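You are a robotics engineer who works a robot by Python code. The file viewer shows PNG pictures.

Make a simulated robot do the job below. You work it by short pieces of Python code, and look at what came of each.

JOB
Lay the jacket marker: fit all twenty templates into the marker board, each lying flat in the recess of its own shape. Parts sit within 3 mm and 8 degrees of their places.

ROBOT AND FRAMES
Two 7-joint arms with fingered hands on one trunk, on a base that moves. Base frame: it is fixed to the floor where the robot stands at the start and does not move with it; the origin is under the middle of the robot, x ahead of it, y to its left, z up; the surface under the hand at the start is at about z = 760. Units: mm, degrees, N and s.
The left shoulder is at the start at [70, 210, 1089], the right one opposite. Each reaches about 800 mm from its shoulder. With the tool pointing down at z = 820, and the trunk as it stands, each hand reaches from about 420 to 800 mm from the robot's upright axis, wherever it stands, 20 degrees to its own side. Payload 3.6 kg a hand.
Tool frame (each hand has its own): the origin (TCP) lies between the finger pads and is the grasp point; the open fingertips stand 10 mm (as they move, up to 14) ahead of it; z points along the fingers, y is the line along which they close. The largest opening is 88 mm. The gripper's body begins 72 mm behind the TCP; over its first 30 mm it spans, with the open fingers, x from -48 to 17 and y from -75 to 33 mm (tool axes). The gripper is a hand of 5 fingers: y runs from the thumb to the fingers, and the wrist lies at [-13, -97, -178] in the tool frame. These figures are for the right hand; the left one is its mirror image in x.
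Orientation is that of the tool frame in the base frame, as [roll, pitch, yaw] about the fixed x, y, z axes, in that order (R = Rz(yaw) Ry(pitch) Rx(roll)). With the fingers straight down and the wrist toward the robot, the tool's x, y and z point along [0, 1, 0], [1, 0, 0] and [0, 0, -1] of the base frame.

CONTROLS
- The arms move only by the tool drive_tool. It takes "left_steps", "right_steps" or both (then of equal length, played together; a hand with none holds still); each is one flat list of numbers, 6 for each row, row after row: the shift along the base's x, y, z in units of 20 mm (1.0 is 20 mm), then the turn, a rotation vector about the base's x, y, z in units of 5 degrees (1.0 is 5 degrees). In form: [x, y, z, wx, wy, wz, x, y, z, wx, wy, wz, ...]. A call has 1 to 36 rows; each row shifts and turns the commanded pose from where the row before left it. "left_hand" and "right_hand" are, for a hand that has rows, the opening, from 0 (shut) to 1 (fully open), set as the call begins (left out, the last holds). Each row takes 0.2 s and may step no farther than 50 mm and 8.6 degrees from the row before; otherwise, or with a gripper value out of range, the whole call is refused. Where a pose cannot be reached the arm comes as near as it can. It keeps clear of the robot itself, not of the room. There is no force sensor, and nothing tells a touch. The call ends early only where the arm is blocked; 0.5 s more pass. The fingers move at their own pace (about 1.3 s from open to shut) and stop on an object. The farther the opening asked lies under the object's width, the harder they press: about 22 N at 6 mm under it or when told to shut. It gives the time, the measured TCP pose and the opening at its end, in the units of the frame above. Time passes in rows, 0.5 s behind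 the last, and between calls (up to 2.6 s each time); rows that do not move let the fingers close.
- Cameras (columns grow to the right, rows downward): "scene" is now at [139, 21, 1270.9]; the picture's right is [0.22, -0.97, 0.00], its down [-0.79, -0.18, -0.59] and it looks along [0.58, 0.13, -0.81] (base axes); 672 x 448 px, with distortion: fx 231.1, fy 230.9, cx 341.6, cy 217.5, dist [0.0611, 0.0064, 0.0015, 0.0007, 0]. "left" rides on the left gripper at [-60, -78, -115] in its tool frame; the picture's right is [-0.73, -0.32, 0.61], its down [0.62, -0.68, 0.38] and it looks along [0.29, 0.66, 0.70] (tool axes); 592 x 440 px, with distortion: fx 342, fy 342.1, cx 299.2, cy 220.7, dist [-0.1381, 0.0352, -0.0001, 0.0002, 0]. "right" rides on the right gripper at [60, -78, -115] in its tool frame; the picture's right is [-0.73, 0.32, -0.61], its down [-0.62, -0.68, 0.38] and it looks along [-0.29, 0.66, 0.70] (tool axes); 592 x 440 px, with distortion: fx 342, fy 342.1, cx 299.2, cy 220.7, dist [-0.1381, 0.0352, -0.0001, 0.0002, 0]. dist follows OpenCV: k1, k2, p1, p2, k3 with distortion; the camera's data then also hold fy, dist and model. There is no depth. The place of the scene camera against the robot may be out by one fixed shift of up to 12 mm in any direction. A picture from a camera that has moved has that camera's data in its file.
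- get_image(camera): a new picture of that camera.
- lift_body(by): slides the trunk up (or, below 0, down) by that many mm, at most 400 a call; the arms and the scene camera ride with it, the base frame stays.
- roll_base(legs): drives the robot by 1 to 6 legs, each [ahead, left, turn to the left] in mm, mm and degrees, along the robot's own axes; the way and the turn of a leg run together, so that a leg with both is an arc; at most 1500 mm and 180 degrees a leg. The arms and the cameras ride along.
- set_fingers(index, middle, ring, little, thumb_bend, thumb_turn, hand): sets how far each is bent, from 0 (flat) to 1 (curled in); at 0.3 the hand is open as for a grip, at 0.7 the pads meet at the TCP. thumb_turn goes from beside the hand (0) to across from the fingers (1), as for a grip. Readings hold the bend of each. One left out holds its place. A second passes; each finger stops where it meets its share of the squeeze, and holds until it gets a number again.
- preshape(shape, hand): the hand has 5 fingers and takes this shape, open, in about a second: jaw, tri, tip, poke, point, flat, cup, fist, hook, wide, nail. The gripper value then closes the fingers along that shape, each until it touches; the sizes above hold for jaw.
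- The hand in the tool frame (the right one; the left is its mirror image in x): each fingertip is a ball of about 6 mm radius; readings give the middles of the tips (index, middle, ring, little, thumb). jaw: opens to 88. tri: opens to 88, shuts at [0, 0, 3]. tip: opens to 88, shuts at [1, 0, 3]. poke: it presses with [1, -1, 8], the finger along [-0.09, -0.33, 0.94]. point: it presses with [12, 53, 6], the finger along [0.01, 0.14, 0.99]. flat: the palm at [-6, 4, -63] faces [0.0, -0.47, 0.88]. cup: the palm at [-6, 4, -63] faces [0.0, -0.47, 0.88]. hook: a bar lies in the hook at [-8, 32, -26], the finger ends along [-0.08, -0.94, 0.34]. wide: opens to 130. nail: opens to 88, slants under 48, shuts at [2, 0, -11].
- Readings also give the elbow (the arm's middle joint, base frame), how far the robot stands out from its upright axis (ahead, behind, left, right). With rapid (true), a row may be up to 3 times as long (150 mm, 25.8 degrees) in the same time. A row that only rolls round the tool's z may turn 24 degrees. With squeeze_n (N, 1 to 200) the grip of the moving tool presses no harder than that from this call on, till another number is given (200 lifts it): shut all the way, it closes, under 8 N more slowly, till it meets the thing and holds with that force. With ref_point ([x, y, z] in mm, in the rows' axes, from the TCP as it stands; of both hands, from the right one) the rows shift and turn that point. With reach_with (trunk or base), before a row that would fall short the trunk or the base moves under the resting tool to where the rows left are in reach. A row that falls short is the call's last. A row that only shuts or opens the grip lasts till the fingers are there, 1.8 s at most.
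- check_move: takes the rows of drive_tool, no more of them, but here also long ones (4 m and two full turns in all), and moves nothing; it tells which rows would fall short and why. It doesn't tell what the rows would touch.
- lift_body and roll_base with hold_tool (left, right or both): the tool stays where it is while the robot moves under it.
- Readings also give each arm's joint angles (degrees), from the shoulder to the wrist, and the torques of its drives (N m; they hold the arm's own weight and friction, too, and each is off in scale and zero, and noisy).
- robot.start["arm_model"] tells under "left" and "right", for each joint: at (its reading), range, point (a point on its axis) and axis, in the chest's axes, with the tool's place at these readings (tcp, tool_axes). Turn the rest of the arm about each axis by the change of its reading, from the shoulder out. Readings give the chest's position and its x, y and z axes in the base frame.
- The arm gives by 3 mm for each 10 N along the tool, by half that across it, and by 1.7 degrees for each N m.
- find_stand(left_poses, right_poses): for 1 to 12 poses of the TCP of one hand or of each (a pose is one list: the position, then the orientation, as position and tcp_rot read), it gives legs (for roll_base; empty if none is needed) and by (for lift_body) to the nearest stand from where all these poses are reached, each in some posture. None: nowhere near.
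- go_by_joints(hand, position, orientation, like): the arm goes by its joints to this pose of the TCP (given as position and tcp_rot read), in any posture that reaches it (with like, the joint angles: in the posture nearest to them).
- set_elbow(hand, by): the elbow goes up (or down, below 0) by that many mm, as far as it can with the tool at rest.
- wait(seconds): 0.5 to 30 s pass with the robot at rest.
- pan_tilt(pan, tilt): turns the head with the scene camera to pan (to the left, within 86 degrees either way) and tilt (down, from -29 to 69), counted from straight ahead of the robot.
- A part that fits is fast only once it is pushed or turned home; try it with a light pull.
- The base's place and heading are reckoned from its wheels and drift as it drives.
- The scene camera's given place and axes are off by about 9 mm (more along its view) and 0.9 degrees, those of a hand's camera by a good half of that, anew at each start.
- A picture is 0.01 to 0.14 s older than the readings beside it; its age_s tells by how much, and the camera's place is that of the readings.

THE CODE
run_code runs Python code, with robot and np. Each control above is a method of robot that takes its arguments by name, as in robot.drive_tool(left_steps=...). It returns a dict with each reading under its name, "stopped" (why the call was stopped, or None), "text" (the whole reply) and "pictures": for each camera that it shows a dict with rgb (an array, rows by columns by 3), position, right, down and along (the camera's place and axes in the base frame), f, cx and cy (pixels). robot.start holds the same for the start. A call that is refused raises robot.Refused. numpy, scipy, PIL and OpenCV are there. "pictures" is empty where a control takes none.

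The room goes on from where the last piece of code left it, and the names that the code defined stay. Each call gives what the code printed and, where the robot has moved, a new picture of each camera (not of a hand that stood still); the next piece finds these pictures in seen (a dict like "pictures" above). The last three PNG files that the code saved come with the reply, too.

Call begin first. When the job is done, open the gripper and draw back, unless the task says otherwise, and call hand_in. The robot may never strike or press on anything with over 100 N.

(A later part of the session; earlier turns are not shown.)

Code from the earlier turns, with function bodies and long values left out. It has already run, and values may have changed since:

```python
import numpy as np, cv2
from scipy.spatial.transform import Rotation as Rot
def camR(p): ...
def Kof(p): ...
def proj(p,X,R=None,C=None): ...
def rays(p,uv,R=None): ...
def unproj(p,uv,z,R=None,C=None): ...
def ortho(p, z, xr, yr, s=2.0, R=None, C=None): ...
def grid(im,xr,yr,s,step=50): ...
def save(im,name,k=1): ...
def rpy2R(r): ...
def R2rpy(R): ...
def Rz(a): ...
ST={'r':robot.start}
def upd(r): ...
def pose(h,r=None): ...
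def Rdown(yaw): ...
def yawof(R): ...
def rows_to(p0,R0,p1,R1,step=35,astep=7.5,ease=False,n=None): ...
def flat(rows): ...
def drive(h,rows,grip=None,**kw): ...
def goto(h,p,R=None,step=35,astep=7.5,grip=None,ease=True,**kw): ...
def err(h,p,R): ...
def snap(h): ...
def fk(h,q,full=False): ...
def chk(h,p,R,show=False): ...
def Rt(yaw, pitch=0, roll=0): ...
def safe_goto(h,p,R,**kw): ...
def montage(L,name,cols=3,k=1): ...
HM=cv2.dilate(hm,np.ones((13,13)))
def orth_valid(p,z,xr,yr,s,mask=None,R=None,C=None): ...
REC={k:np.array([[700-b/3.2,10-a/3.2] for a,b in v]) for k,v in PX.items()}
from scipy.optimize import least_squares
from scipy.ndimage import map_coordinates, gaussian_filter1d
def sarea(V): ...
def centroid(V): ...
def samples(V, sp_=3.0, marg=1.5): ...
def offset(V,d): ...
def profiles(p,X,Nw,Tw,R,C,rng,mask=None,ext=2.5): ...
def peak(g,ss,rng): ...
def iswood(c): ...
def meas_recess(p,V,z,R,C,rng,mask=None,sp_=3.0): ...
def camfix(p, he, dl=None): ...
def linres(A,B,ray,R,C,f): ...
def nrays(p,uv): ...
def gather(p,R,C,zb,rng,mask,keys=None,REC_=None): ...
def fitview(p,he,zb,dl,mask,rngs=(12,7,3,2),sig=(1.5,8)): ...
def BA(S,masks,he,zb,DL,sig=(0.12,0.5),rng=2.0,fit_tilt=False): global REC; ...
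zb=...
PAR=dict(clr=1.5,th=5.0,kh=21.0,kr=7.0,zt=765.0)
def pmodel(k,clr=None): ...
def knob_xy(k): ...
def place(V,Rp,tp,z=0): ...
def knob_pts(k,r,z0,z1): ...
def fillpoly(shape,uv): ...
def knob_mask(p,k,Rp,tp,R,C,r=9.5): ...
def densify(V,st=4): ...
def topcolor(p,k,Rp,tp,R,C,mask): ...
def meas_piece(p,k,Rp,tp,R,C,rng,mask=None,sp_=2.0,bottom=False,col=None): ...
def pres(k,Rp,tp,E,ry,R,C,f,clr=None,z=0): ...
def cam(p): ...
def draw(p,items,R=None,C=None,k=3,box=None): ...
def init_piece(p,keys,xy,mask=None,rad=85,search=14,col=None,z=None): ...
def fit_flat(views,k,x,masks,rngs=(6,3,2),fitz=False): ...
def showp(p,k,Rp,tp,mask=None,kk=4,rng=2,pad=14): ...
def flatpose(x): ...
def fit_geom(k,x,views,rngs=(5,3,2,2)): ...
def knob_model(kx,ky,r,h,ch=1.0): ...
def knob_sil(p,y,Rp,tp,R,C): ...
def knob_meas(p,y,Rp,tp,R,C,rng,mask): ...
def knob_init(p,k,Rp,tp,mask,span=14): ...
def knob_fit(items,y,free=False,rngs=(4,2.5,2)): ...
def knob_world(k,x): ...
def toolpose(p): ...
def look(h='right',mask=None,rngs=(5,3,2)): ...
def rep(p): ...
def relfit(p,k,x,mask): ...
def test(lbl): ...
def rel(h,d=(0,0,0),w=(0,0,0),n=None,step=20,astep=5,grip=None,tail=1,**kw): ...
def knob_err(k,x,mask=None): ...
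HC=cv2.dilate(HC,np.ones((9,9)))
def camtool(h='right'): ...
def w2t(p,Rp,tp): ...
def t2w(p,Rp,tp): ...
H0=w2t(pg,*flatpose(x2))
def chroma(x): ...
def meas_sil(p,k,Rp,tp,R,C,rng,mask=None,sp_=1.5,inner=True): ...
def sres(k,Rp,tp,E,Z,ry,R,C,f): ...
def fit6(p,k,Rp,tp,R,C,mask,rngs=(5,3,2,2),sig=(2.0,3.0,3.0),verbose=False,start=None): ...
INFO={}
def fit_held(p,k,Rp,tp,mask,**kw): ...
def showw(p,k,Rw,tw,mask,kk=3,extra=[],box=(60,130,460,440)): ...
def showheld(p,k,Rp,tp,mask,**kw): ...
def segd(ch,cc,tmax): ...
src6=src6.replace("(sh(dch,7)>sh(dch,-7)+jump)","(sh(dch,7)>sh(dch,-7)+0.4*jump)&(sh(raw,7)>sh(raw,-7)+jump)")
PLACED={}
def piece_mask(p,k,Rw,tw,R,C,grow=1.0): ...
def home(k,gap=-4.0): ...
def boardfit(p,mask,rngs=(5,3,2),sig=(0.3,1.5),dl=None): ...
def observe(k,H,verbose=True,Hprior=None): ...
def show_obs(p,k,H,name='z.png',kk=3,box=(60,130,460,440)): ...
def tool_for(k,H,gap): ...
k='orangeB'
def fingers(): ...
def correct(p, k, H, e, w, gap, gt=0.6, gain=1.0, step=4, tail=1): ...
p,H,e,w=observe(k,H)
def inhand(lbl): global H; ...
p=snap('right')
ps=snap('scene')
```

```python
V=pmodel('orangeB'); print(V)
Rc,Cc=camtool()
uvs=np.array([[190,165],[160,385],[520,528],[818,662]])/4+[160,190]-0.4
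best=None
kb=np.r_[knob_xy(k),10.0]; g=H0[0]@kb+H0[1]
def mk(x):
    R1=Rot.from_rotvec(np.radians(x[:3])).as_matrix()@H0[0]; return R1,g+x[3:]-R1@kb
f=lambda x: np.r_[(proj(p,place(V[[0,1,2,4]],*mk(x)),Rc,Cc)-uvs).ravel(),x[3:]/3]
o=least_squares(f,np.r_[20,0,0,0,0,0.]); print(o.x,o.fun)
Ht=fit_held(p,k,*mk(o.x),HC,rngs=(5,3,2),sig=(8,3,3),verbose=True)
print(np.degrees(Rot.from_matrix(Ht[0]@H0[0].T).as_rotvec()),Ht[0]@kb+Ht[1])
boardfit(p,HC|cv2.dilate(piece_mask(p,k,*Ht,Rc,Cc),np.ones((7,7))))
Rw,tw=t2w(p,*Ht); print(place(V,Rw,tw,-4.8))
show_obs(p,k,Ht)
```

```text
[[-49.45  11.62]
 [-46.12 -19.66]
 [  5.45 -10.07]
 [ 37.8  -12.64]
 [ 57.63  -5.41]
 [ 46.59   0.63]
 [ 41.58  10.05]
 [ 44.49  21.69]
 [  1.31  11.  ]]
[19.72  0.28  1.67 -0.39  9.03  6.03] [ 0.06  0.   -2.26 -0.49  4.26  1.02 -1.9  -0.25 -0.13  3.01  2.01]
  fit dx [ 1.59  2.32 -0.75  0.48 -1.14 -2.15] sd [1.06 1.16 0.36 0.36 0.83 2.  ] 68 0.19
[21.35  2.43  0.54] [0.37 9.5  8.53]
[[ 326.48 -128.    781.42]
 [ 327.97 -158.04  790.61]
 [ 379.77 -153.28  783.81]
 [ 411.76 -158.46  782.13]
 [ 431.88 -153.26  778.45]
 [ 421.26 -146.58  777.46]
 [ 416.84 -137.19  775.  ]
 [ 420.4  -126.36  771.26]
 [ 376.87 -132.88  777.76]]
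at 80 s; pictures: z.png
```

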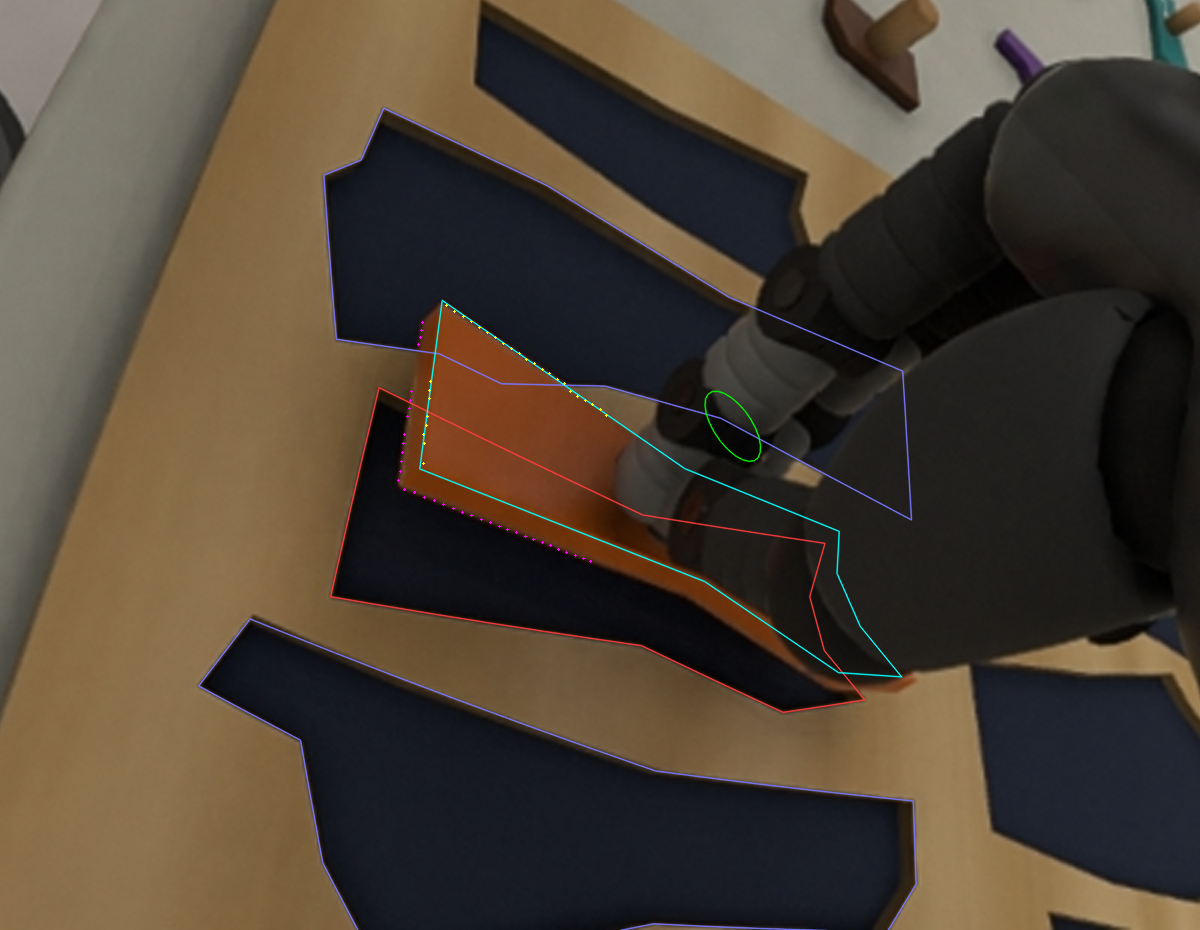

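```python
rel('right',(0,-2,-6),w=(6,0,0),n=4,tail=0)
r=rel('right',(0,0,-2),n=2,grip=0.0,squeeze_n=4); fingers()
p1=snap('right')
r=drive('right',[[0]*6]*2,grip=0.35); fingers()
p2=snap('right')
montage([p1,p2],'m.png',2,1.5)
```

```text
w 0.0 [6.7, -3.1, 1.5] [-8.3, 4.3, 5.0] [-1.6, 0.3, 0.3] t 83.0
  w 29.6 [9.3, 20.7, 4.1] [-7.0, 21.2, 2.9] [0.2, -21.7, 2.4] t 84.3
at 84 s; pictures: scene, right, m.png
```

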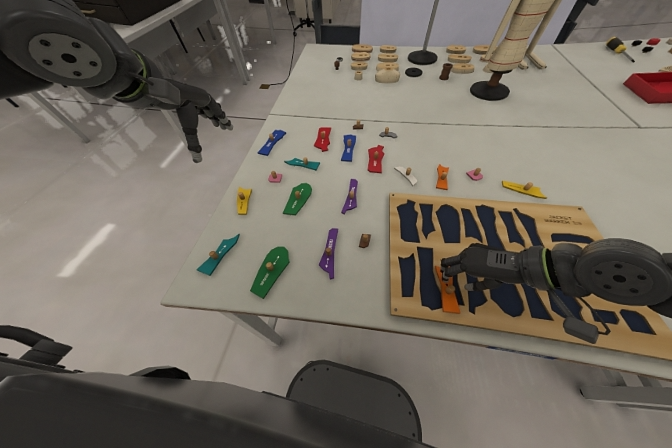

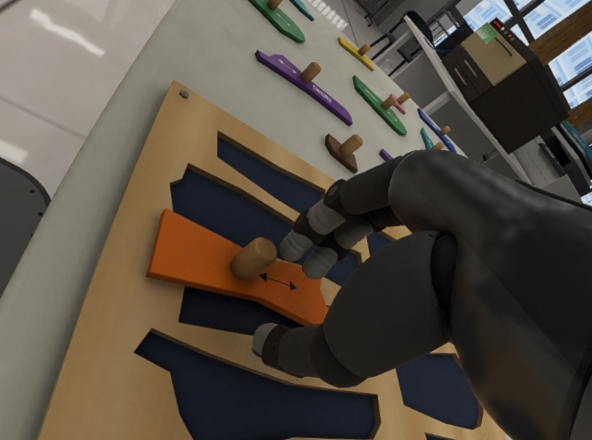

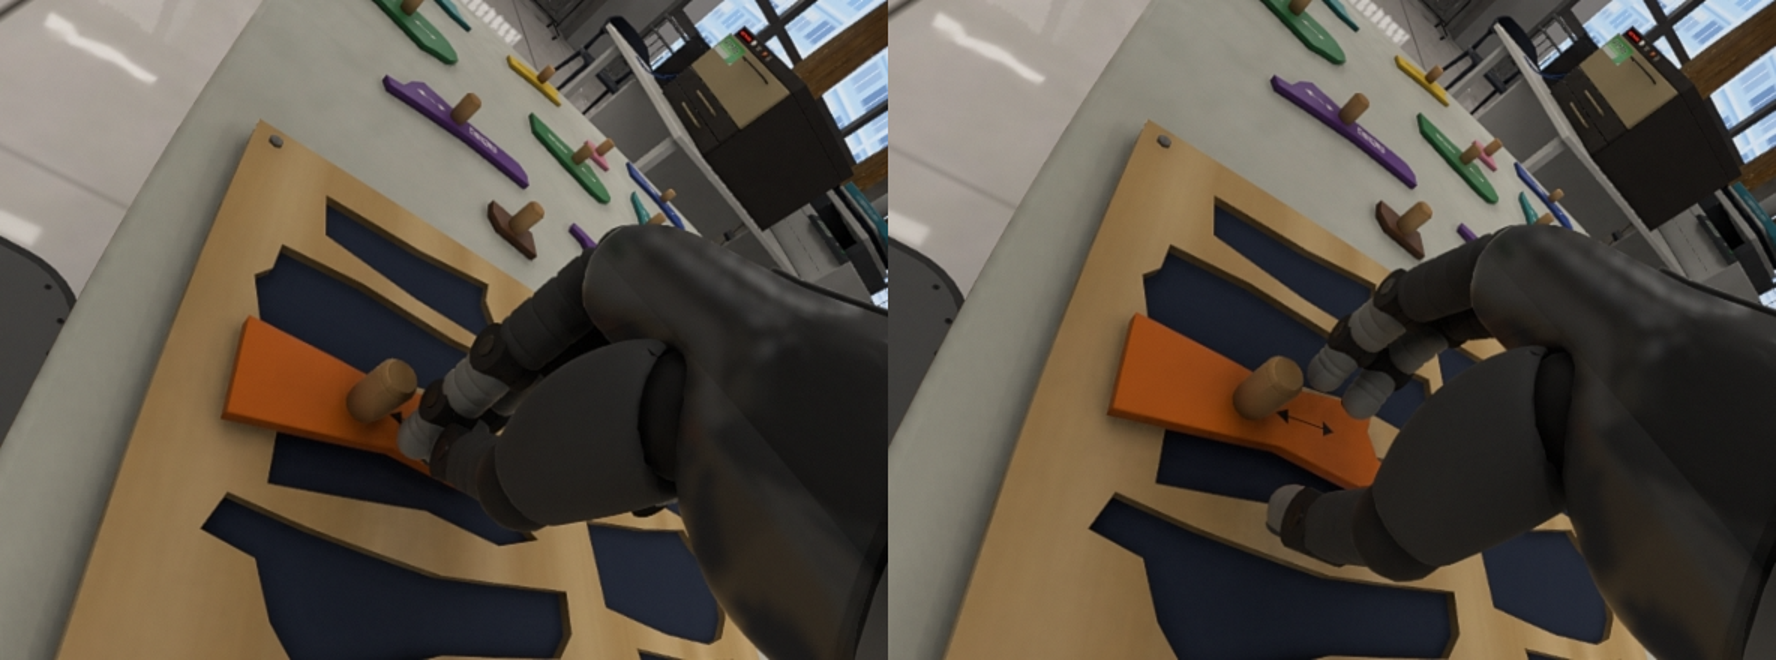

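```python
rel('right',(0,0,25),step=10)
t0,R0=pose('right'); goto('right',[352,-140,825],Rt(80))
p=snap('right'); boardfit(p,HM); print(p['dl'],p['n'],p['e'])
b=init_piece(p,['orangeB'],(360,-135),HM,z=776,search=20); print(b)
x=np.array([b[0][2],b[0][3],b[0][4],zb+4.8])
Rw,tw=fit6(p,k,*flatpose(x),*cam(p),HM,rngs=(8,5,3,2),sig=(1,5,1),verbose=True); print(tw,R2rpy(Rw))
save(showw(p,k,Rw,tw,HM),'z.png')
```

```text
[-0.04 -0.05  0.04  0.81  0.12 -0.6 ] 196 0.07167089639328325
[(np.float32(2477.0), 'orangeB', np.float64(358.0), np.float64(-135.66666666666666), np.float64(2.0), np.float32(0.41560403))]
  fit dx [ 0.17  0.7  -0.18  0.36  0.09  0.65] sd [0.96 0.53 0.31 0.96 0.44 0.76] 75 0.14
[ 358.24 -135.57  776.57] [0.19 0.69 1.82]
at 87 s; pictures: scene, right, z.png
```

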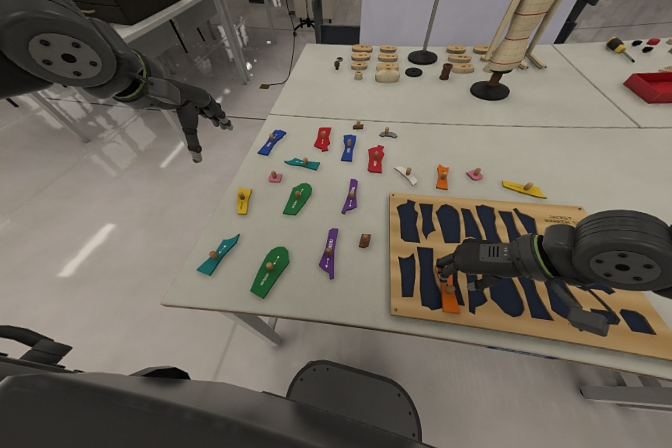

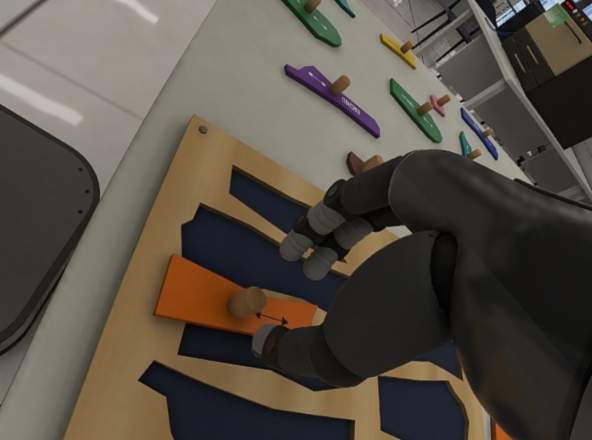

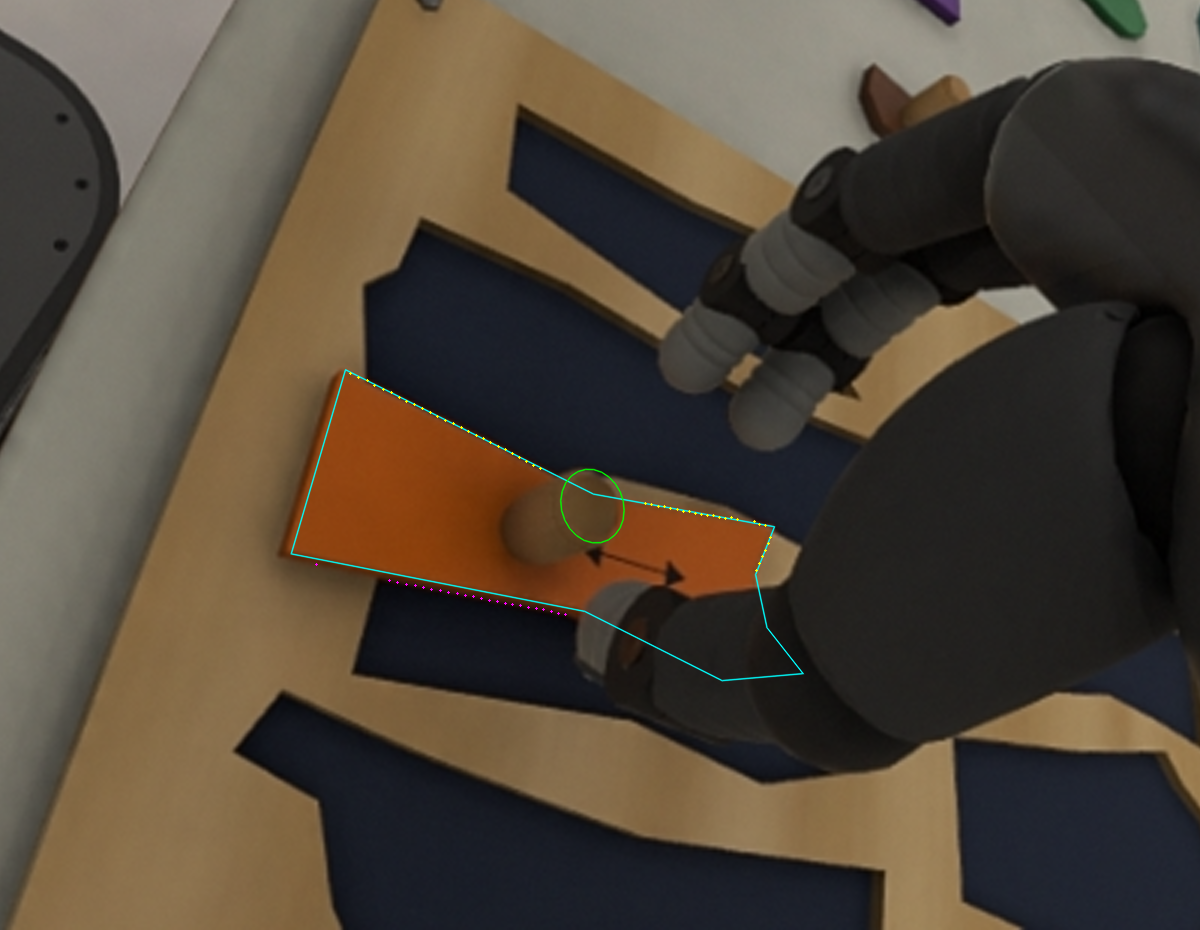

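```python
src6=src6.replace("(sh(dch,7)>sh(dch,-7)+0.4*jump)&(sh(raw,7)>sh(raw,-7)+jump)","(sh(raw,7)>sh(raw,-7)+np.where(face,0.4,1)[:,None]*jump)&(sh(raw,7)>np.where(face,0.55*np.linalg.norm(cc-[.345,.34,.315]),0)[:,None])")
open('sil.py','w').write(src6); exec(src6)
def see_lying(k,Rw,tw,mask=None,rngs=(8,4,2,2),verbose=True,board=False,sig=(0.4,5,1.5)):
    mask=HM if mask is None else mask
    p=snap('right')
    if board: boardfit(p,mask|cv2.dilate(piece_mask(p,k,Rw,tw,*cam(p),2),np.ones((7,7))))
    Rw,tw=fit6(p,k,Rw,tw,*cam(p),mask,rngs=rngs,sig=sig)
    t_,R_=toolpose(p); kt=R_.T@(Rw@np.r_[knob_xy(k),0]+tw-t_)
    if verbose: print('lying',tw,R2rpy(Rw),'knob in tool',kt,INFO['n'],INFO['ne'],round(INFO['e'],2))
    return p,Rw,tw,kt
Rw,tw=Rz(1.8),np.array([358.2,-135.6,776.0])
GR=np.array([0,0.8,14.0])
p,Rw1,tw1,kt=see_lying(k,Rw,tw,board=True)
rel('right',toolpose(p)[1]@(kt-GR-[0,0,16]),step=10)
p,Rw1,tw1,kt=see_lying(k,Rw,tw,board=True)
rel('right',toolpose(p)[1]@(kt-GR),step=6)
p,Rw1,tw1,kt=see_lying(k,Rw,tw,board=True)
H0=w2t(p,Rw1,tw1); H=H0
drive('right',[[0]*6]*2,grip=9.0/88,squeeze_n=200); inhand('closed')
for i in range(2): upd(robot.wait(seconds=0.7)); p=inhand('wait')
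save(showheld(p,k,*H,HC),'z.png')
```

```text
lying [ 357.47 -135.88  777.17] [0.   0.15 1.51] knob in tool [ 4.08  3.43 46.55] 102 5 0.17
lying [ 357.46 -135.88  777.34] [ 0.02 -0.05  1.51] knob in tool [ 0.16  1.07 30.6 ] 84 4 0.16
lying [ 357.42 -135.98  777.47] [ 0.05 -0.13  1.55] knob in tool [ 0.2   0.69 14.58] 84 4 0.13
closed [ 0.41 -0.35  4.  ] [0.44 2.05 3.93] 82 0.13 | 10.5 [7.1, 8.5, 2.9] [-6.9, 8.5, 2.5] [0.3, -10.7, 2.0] 90.9
wait [ 0.21 -0.44  4.12] [0.51 2.33 3.97] 82 0.15 | 9.0 [7.1, 8.5, 2.9] [-6.9, 8.5, 2.5] [-0.6, -10.6, 2.0] 91.6
wait [ 0.1  -0.38  3.88] [0.53 1.95 4.33] 82 0.15 | 8.3 [7.4, 9.8, 2.9] [-6.9, 8.5, 2.5] [-1.0, -11.9, 2.4] 92.3
at 92 s; pictures: scene, right, z.png
```

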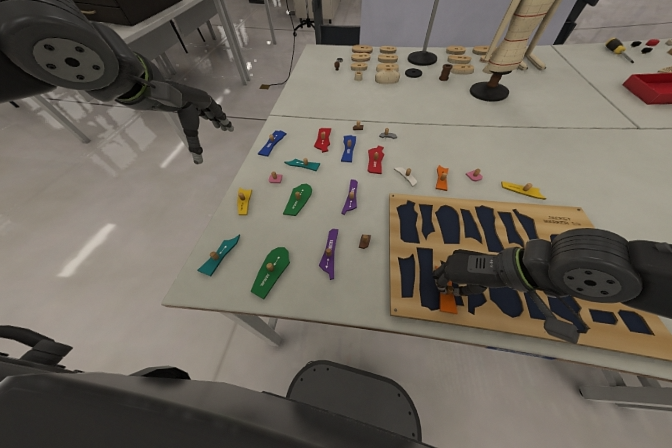

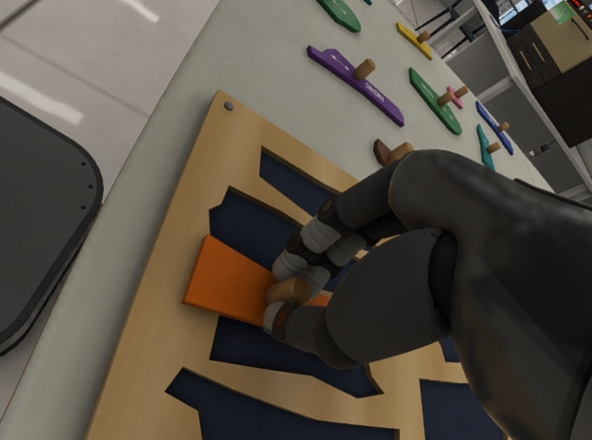

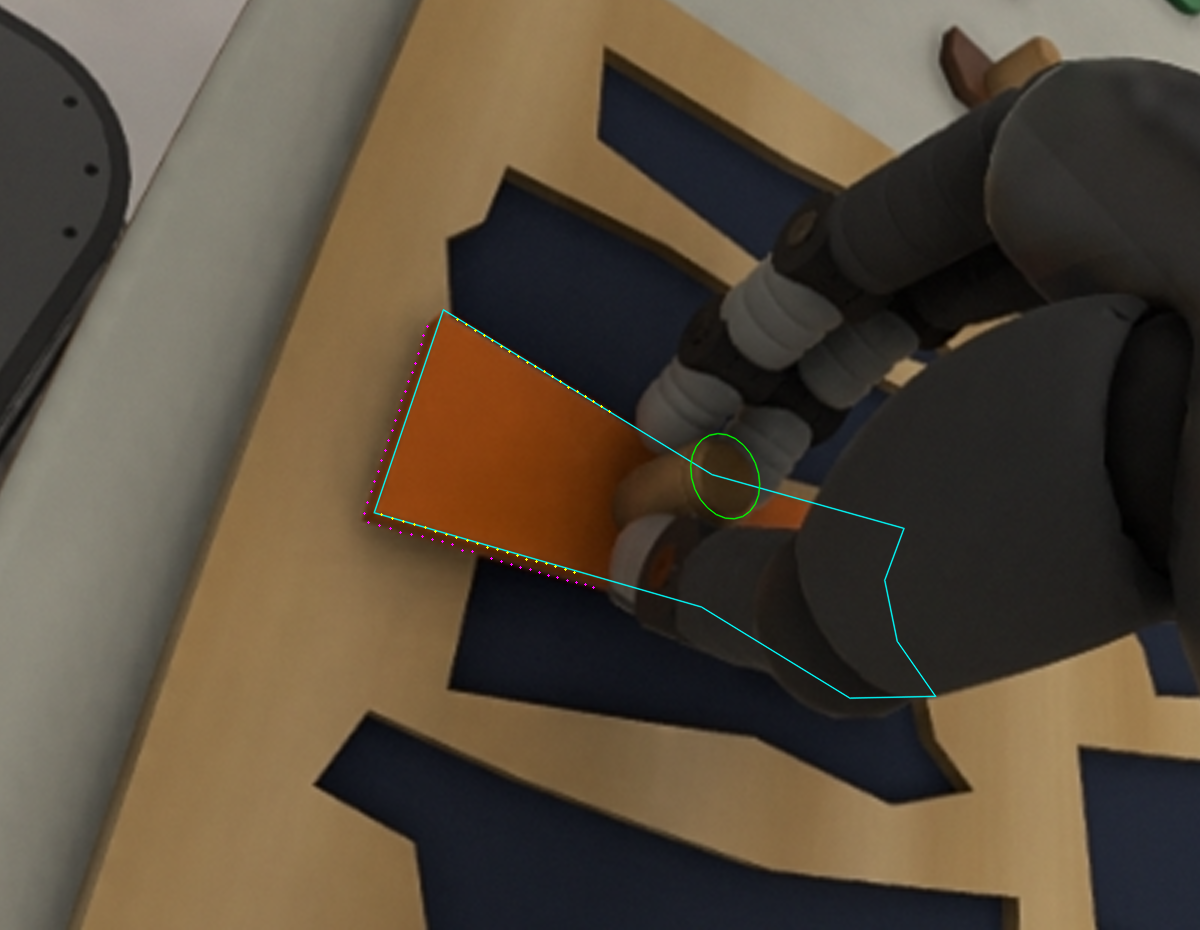

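```python
rel('right',(0,0,10),step=4); inhand('up')
for i in range(3): upd(robot.wait(seconds=1)); inhand('wait')
rel('right',w=(0,0,-4),astep=2); inhand('-4')
rel('right',w=(0,0,4),astep=2); inhand('+4')
rel('right',(15,-10,0),step=10); p=inhand('move')
p,H,e,w=observe(k,H); show_obs(p,k,H)
```

```text
up [1.33 1.52 5.79] [1.46 1.49 3.08] 88 0.31 | 10.3 [7.1, 9.0, 3.1] [-6.9, 8.5, 2.5] [1.3, -11.4, 2.3] 93.5
wait [1.08 1.65 5.22] [1.43 1.57 3.26] 87 0.25 | 10.3 [7.1, 9.0, 3.1] [-6.9, 8.5, 2.5] [-0.6, -11.2, 1.9] 94.5
wait [1.27 1.48 5.23] [1.43 1.6  3.16] 85 0.27 | 10.3 [7.1, 9.0, 3.1] [-6.9, 8.5, 2.5] [-0.6, -11.2, 1.9] 95.5
wait [1.33 1.77 5.16] [1.41 1.61 3.25] 88 0.27 | 10.3 [7.1, 9.0, 3.1] [-6.9, 8.5, 2.5] [-0.6, -11.2, 1.9] 96.5
-4 [0.61 2.34 4.87] [1.35 1.67 3.66] 85 0.24 | 10.3 [7.1, 9.0, 3.1] [-6.9, 8.5, 2.5] [-0.6, -11.2, 1.9] 97.4
+4 [1.16 2.23 4.86] [1.28 1.76 3.53] 94 0.26 | 10.3 [7.1, 9.0, 3.1] [-6.9, 8.5, 2.5] [-0.6, -11.2, 1.9] 98.3
move [1.35 2.84 4.87] [1.34 1.69 3.63] 96 0.23 | 10.3 [7.1, 9.0, 3.1] [-6.9, 8.5, 2.5] [-0.6, -11.2, 1.9] 99.4
  fit dx [ 0.52 -0.1   0.03  0.06 -0.03 -0.27] sd [0.71 0.79 0.28 0.17 0.24 0.76] 95 0.25
obs err xy,gap [-5.92  3.57 12.48] rot [-1.37  3.07 -3.33] board n 186 0.07 dl [-0.01 -0.12  0.09 -0.57 -0.7  -0.66]
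at 99 s; pictures: scene, right, z.png
```

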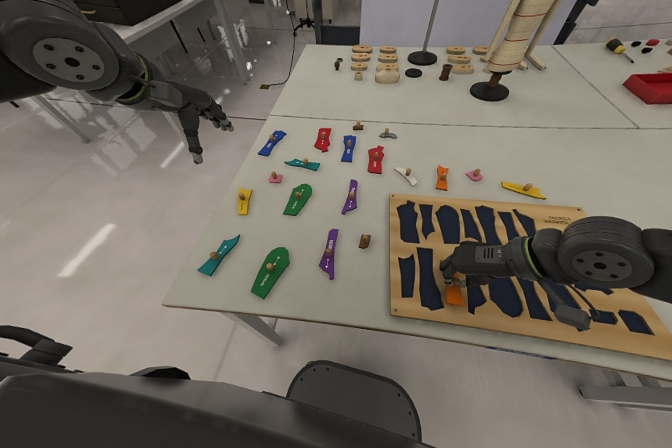

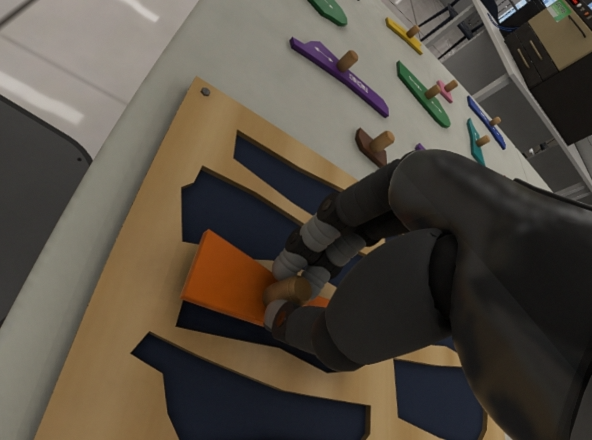

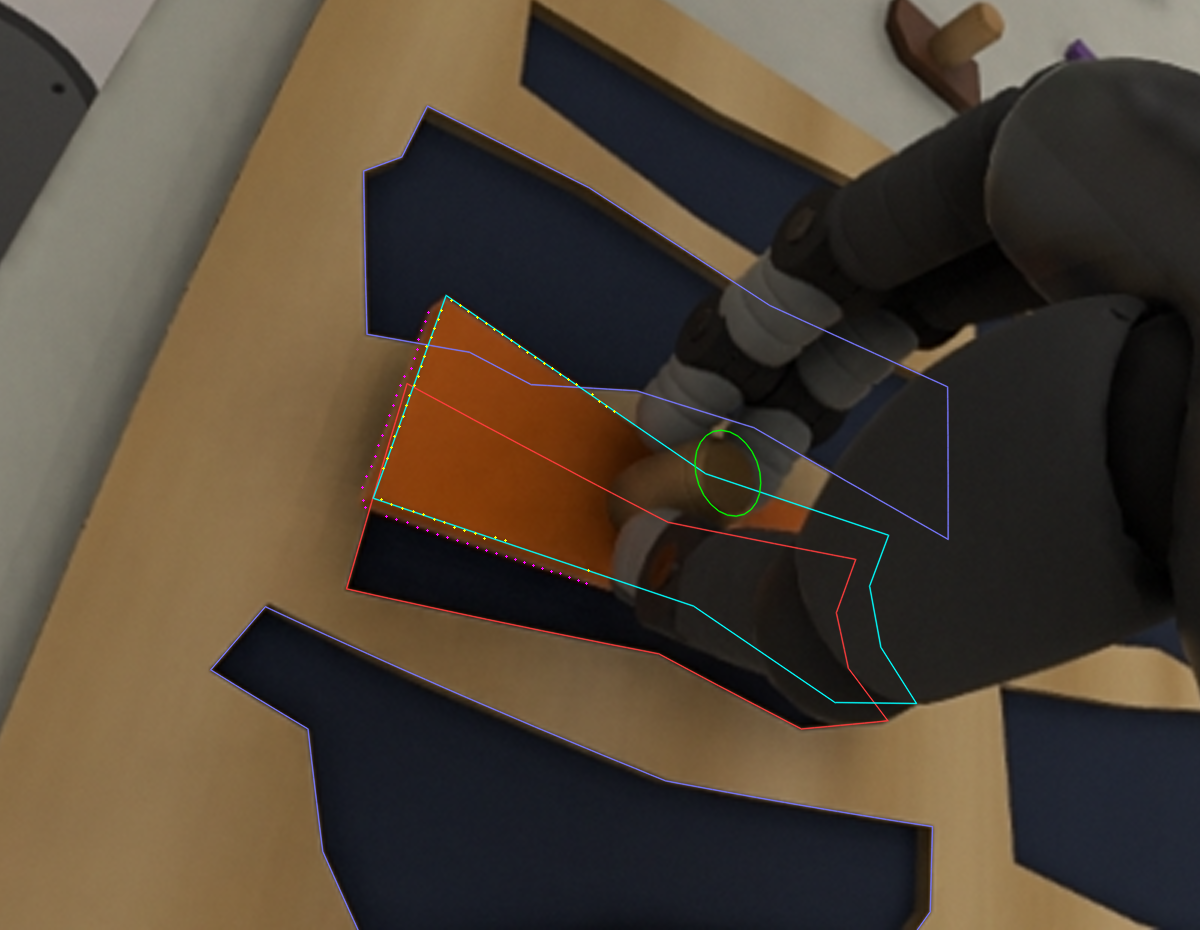

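```python
PAR['th']=5.0
correct(p,k,H,e,w,6.0); p,H,e,w=observe(k,H)
correct(p,k,H,e,w,2.5,gt=0.4); p,H,e,w=observe(k,H)
correct(p,k,H,e,w,1.0,gt=0.0); p,H,e,w=observe(k,H); fingers()
show_obs(p,k,H,kk=5,box=(160,205,380,375))
```

```text
fit dx [ 0.87 -0.75 -1.98 -0.25  0.51  0.74] sd [0.69 0.75 0.28 0.17 0.28 0.79] 90 0.18
obs err xy,gap [0.95 0.29 5.55] rot [-1.37  0.32  1.76] board n 214 0.08 dl [ 0.06  0.03  0.   -0.02  0.38 -1.8 ]
  fit dx [-0.04  0.3   0.74  1.35 -0.56 -0.85] sd [0.89 1.05 0.4  0.23 0.4  1.06] 60 0.15
obs err xy,gap [-1.64 -0.08  3.59] rot [-0.76  0.71 -0.41] board n 197 0.07 dl [-0.04 -0.    0.01 -0.   -0.13 -0.72]
  fit dx [ 0.23 -1.89 -0.19 -0.49  1.43  3.77] sd [1.31 1.11 0.39 0.29 0.27 1.05] 58 0.09
obs err xy,gap [ 0.66  0.51 -3.25] rot [-1.28 -1.12 -0.31] board n 209 0.1 dl [-0.    0.05  0.03  0.22 -0.69 -0.4 ]
  w 6.7 [7.6, 10.8, 3.5] [-7.9, 9.0, 2.4] [0.0, -11.9, 2.6] t 102.6
at 103 s; pictures: scene, right, z.png
```

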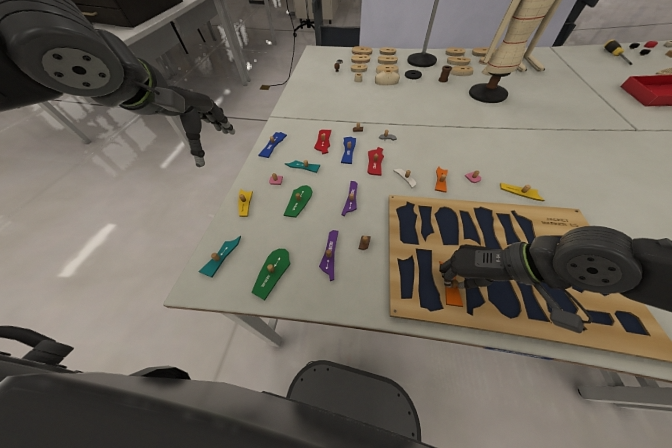

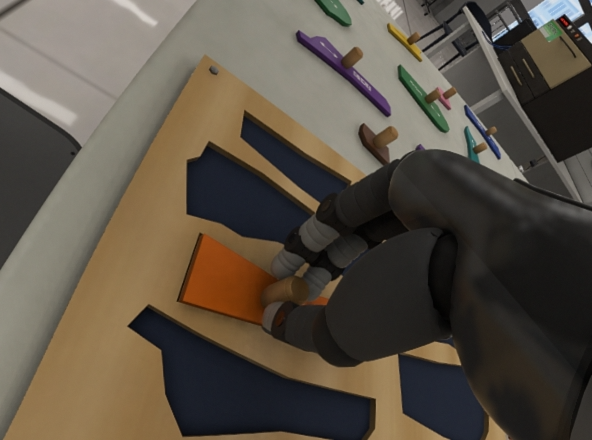

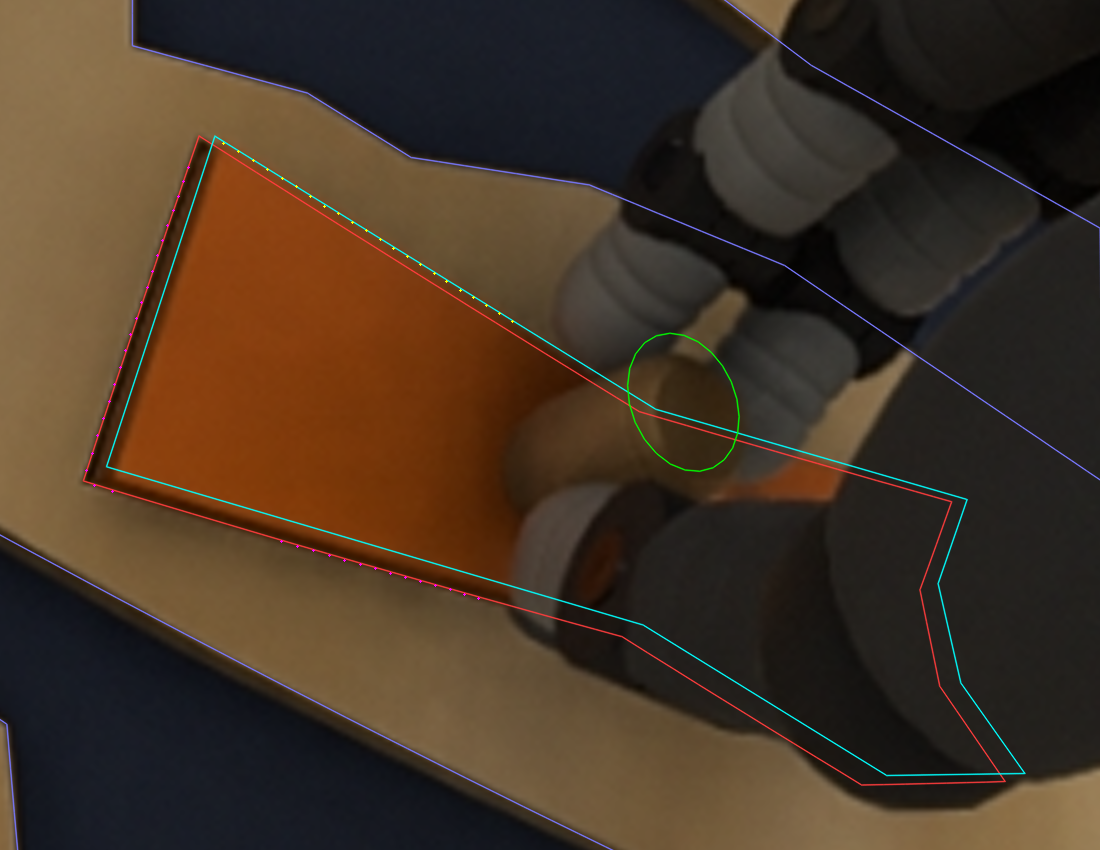

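```python
src6+=r'''
def meas_top(p,k,Rp,tp,R,C,rng,mask=None,sp_=1.5,inner=True):
    V=pmodel(k); E,T,N=samples(V,sp_,1.0); W=np.roll(V,-1,0)
    X=place(V[E]+(W-V)[E]*T[:,None],Rp,tp); Nw=np.c_[N,0*T]@Rp.T; Tw=np.c_[-N[:,1],N[:,0],0*T]@Rp.T
    m=knob_mask(p,k,Rp,tp,R,C,8.5)
    if mask is not None: m=m|mask
    c=topcolor(p,k,Rp,tp,R,C,mask)
    if c is None: return E[:0],np.zeros(0),np.zeros((0,2))
    uv,n,ok,ss,pr,sc=profiles(p,X,Nw,Tw,R,C,rng,m,ext=3.0); L=len(ss); i=np.arange(len(E))
    sh=lambda a,d: a[:,np.clip(np.arange(L)+d,0,L-1)]
    ps=gaussian_filter1d(pr,1.5,axis=1); cn=np.linalg.norm(c)
    gain=(ps@c)/cn**2; sim=np.linalg.norm(ps-gain[...,None]*c,axis=2)
    istop=(gain>0.68)&(gain<1.3)&(sim<6+0.08*cn)
    mag=np.linalg.norm(gaussian_filter1d(pr,1.5,axis=1,order=1)*4,axis=2)
    thr=max(4.5,0.07*cn)
    val=sh(istop,-8)&sh(istop,-11)&(mag>=sh(mag,1))&(mag>=sh(mag,-1))&(np.abs(ss)<rng)[None]&(mag>thr)&(sh(mag,-10)<0.5*mag)
    j=np.clip(val.argmax(1),1,L-2)
    a,b,c_=mag[i,j-1],mag[i,j],mag[i,j+1]; den=a-2*b+c_
    s=ss[j]+0.25*np.clip(np.where(den<0,0.5*(a-c_)/np.minimum(den,-1e-9),0),-1,1)
    ok&=val.any(1)&(sc>0.3)
    return E[ok],np.zeros(ok.sum()),(uv+s[:,None]*n)[ok]
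'''
src6=src6.replace("verbose=False,start=None):","verbose=False,start=None,mode='sil'):").replace("E,Z,uv=meas_sil(p,k,*mk(x),R,C,rng,mask); ry","E,Z,uv=(meas_sil if mode=='sil' else meas_top)(p,k,*mk(x),R,C,rng,mask); ry")
src6=src6.replace("box=(60,130,460,440)):","box=(60,130,460,440),mode='top'):").replace("E,Z,u=meas_sil(p,k,Rw,tw,R,C,2,mask)","E,Z,u=(meas_sil if mode=='sil' else meas_top)(p,k,Rw,tw,R,C,2,mask)")
open('sil.py','w').write(src6); exec(src6)
def errs(p,k,H):
    Rw,tw=t2w(p,*H); kb=np.r_[knob_xy(k),-PAR['th']]
    return Rw@kb+tw-np.r_[centroid(REC[k])+knob_xy(k),zb], np.degrees(Rot.from_matrix(Rw).as_rotvec())
Hn=fit_held(p,k,*H,HC,verbose=True,mode='top',sig=(2,5,5)); print(errs(p,k,Hn),Hn[0]@np.r_[knob_xy(k),10]+Hn[1])
H=Hn
show_obs(p,k,H,kk=5,box=(160,205,380,375))
```

```text
fit dx [-0.32  0.34 -0.22 -0.58 -1.09 -1.8 ] sd [1.23 1.16 0.4  0.31 0.54 1.56] 63 0.1
(array([ 0.94, -0.6 , -1.48]), array([-0.92, -0.83, -0.08])) [1.44 1.95 5.23]
at 103 s; pictures: z.png
```

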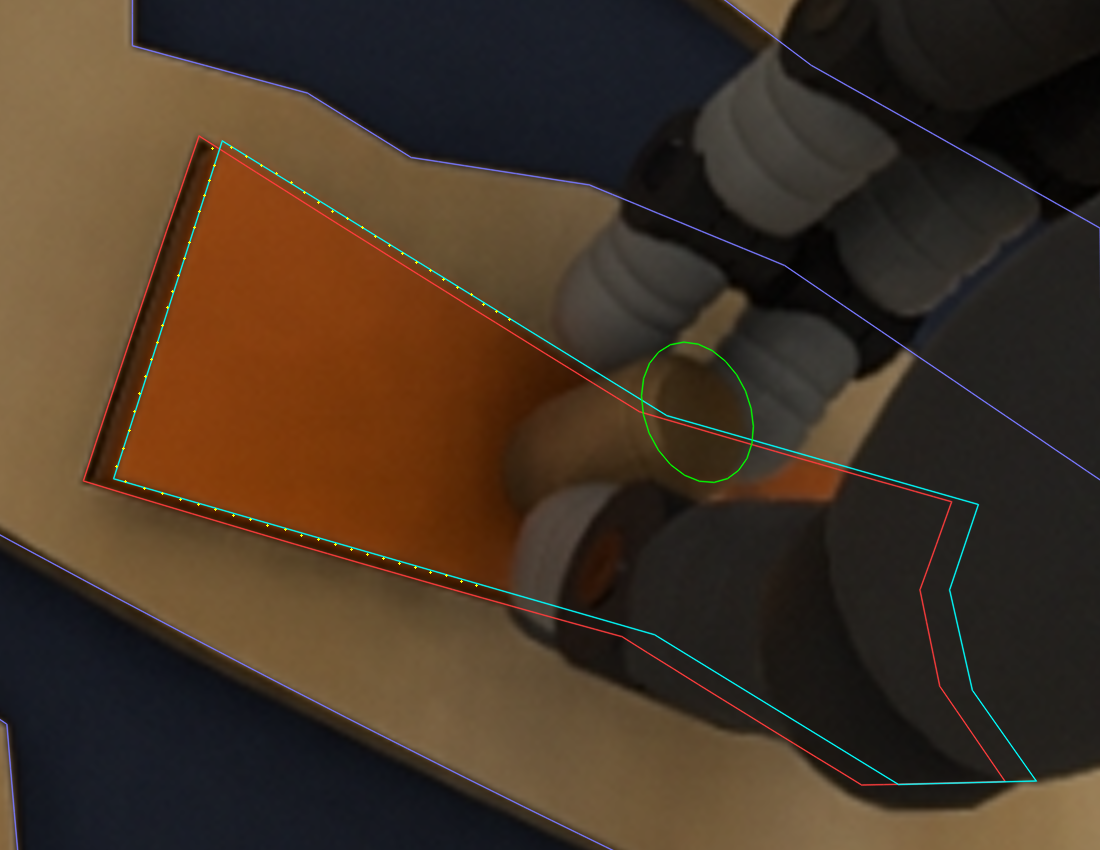

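```python
def observe(k,H,verbose=True,mode='sil',sig=(2,3,3),rngs=(4,2.5,2)):
    p=snap('right'); Rc,Cc=camtool()
    H=fit_held(p,k,*H,HC,rngs=rngs,mode=mode,sig=sig)
    boardfit(p,HC|cv2.dilate(piece_mask(p,k,*H,Rc,Cc),np.ones((7,7))))
    e,w=errs(p,k,H)
    if verbose: print('obs',mode,'err',e,'rot',w,'knob',H[0]@np.r_[knob_xy(k),10]+H[1],'n',INFO['n'],INFO['ne'],round(INFO['e'],2),'board',p['n'],round(p['e'],2),'tz',round(toolpose(p)[0][2],1))
    return p,H,e,w
def wiggle(r=1.0,dz=-2.0,d=(0,0),n=8,turns=1,yaw=0.0):
    pts=[np.zeros(4)]
    for i in range(1,n*turns+1):
        a=2*np.pi*i/n; f=i/(n*turns)
        pts.append(np.array([d[0]+r*np.cos(a),d[1]+r*np.sin(a),dz*f,yaw*np.sin(2*a)]))
    pts.append(np.array([d[0],d[1],dz,0]))
    D=np.diff(pts,axis=0)
    return drive('right',[[x/20,y/20,z/20,0,0,w/5] for x,y,z,w in D]+[[0]*6])
rel('right',(-0.8,0.4,-1.0),n=2); p,H,e,w=observe(k,H,mode='top',sig=(2,5,5))
wiggle(0.8,-1.5); p,H,e,w=observe(k,H,mode='top',sig=(2,5,5)); fingers()
show_obs(p,k,H,kk=5,box=(160,205,380,375))
```

```text
obs top err [ 0.86  0.15 -1.93] rot [-0.54 -1.02 -0.21] knob [1.24 1.78 4.69] n 63 3 0.08 board 197 0.11 tz 788.9
obs top err [ 0.9  -0.54 -2.59] rot [-0.41 -1.13 -0.1 ] knob [1.06 1.83 3.62] n 60 3 0.07 board 201 0.09 tz 787.2
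  w 7.0 [7.3, 10.4, 4.1] [-7.0, 9.4, 3.7] [-0.2, -12.6, 2.8] t 106.0
at 106 s; pictures: scene, z.png
```

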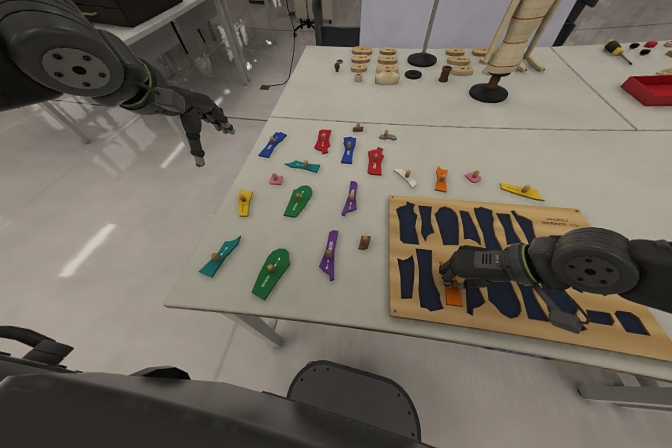

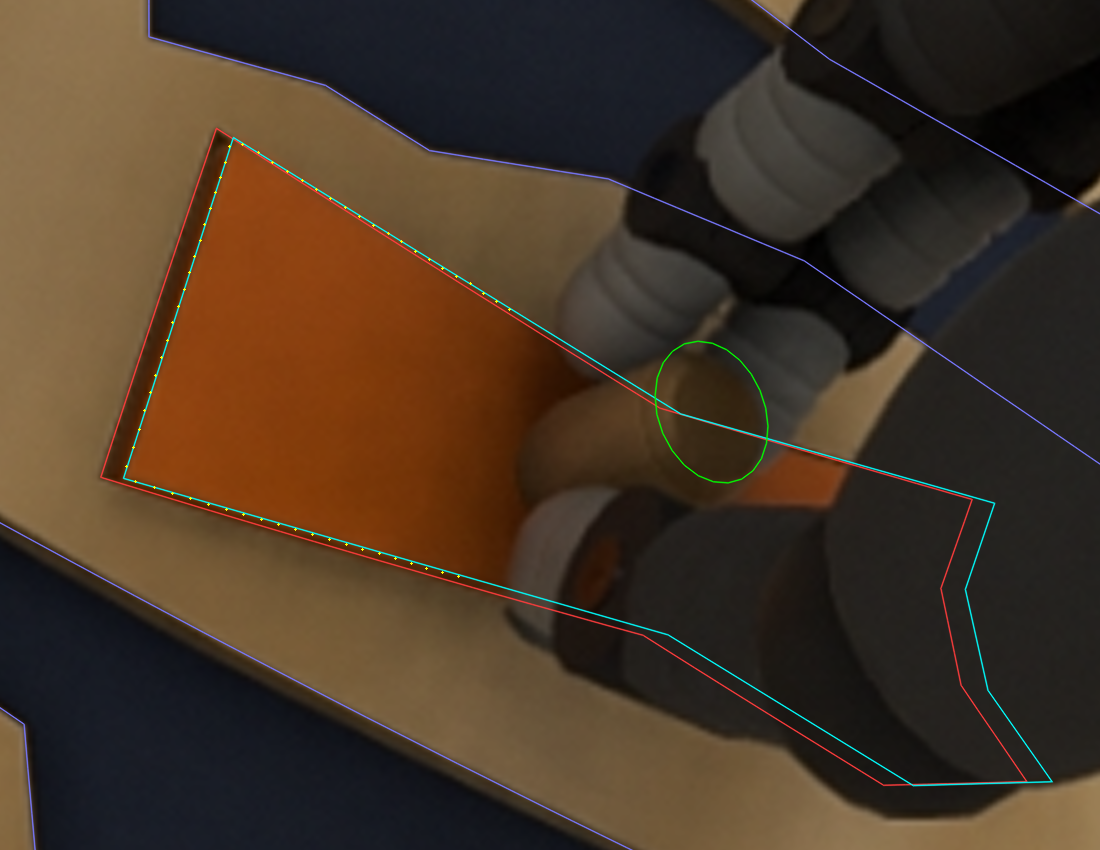

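```python
drive('right',[[0]*6]*2,grip=0.35)
rel('right',(0,0,30),step=10)
def verify_view(k,p,mask=None,verbose=True):
    mask=HM if mask is None else mask
    R,C=cam(p); was=k in PLACED; PLACED[k]=1
    boardfit(p,mask)
    if not was: del PLACED[k]
    Rw,tw=fit6(p,k,*home(k),*cam(p),mask,rngs=(4,2.5,2),sig=(3,3,3),mode='top')
    Z=place(pmodel(k),Rw,tw)[:,2]-zb
    if verbose: print('verify',k,'dxy',tw[:2]-centroid(REC[k]),'rot',np.degrees(Rot.from_matrix(Rw).as_rotvec()),'top above board %.1f (%.1f..%.1f)'%(tw[2]-zb,Z.min(),Z.max()),'n',INFO['n'],INFO['ne'],round(INFO['e'],2),'sd',INFO['sd'][[0,1,5]],'board',p['n'])
    return Rw,tw
goto('right',[425,-165,815],Rt(70,10))
p=snap('right'); Rw,tw=verify_view(k,p)
uv=proj(p,place(pmodel(k),Rw,tw),*cam(p)); b=np.r_[uv.min(0)-15,uv.max(0)+15]
montage([showw(p,k,Rw,tw,HM,kk=5,box=b),draw(p,[],k=5,box=b)],'z.png',1)
```

```text
verify orangeB dxy [ 0.5  -0.34] rot [-2.34  0.14  0.07] top above board 1.3 (0.3..2.2) n 156 9 0.26 sd [0.66 0.5  0.42] board 421
at 110 s; pictures: scene, right, z.png
```

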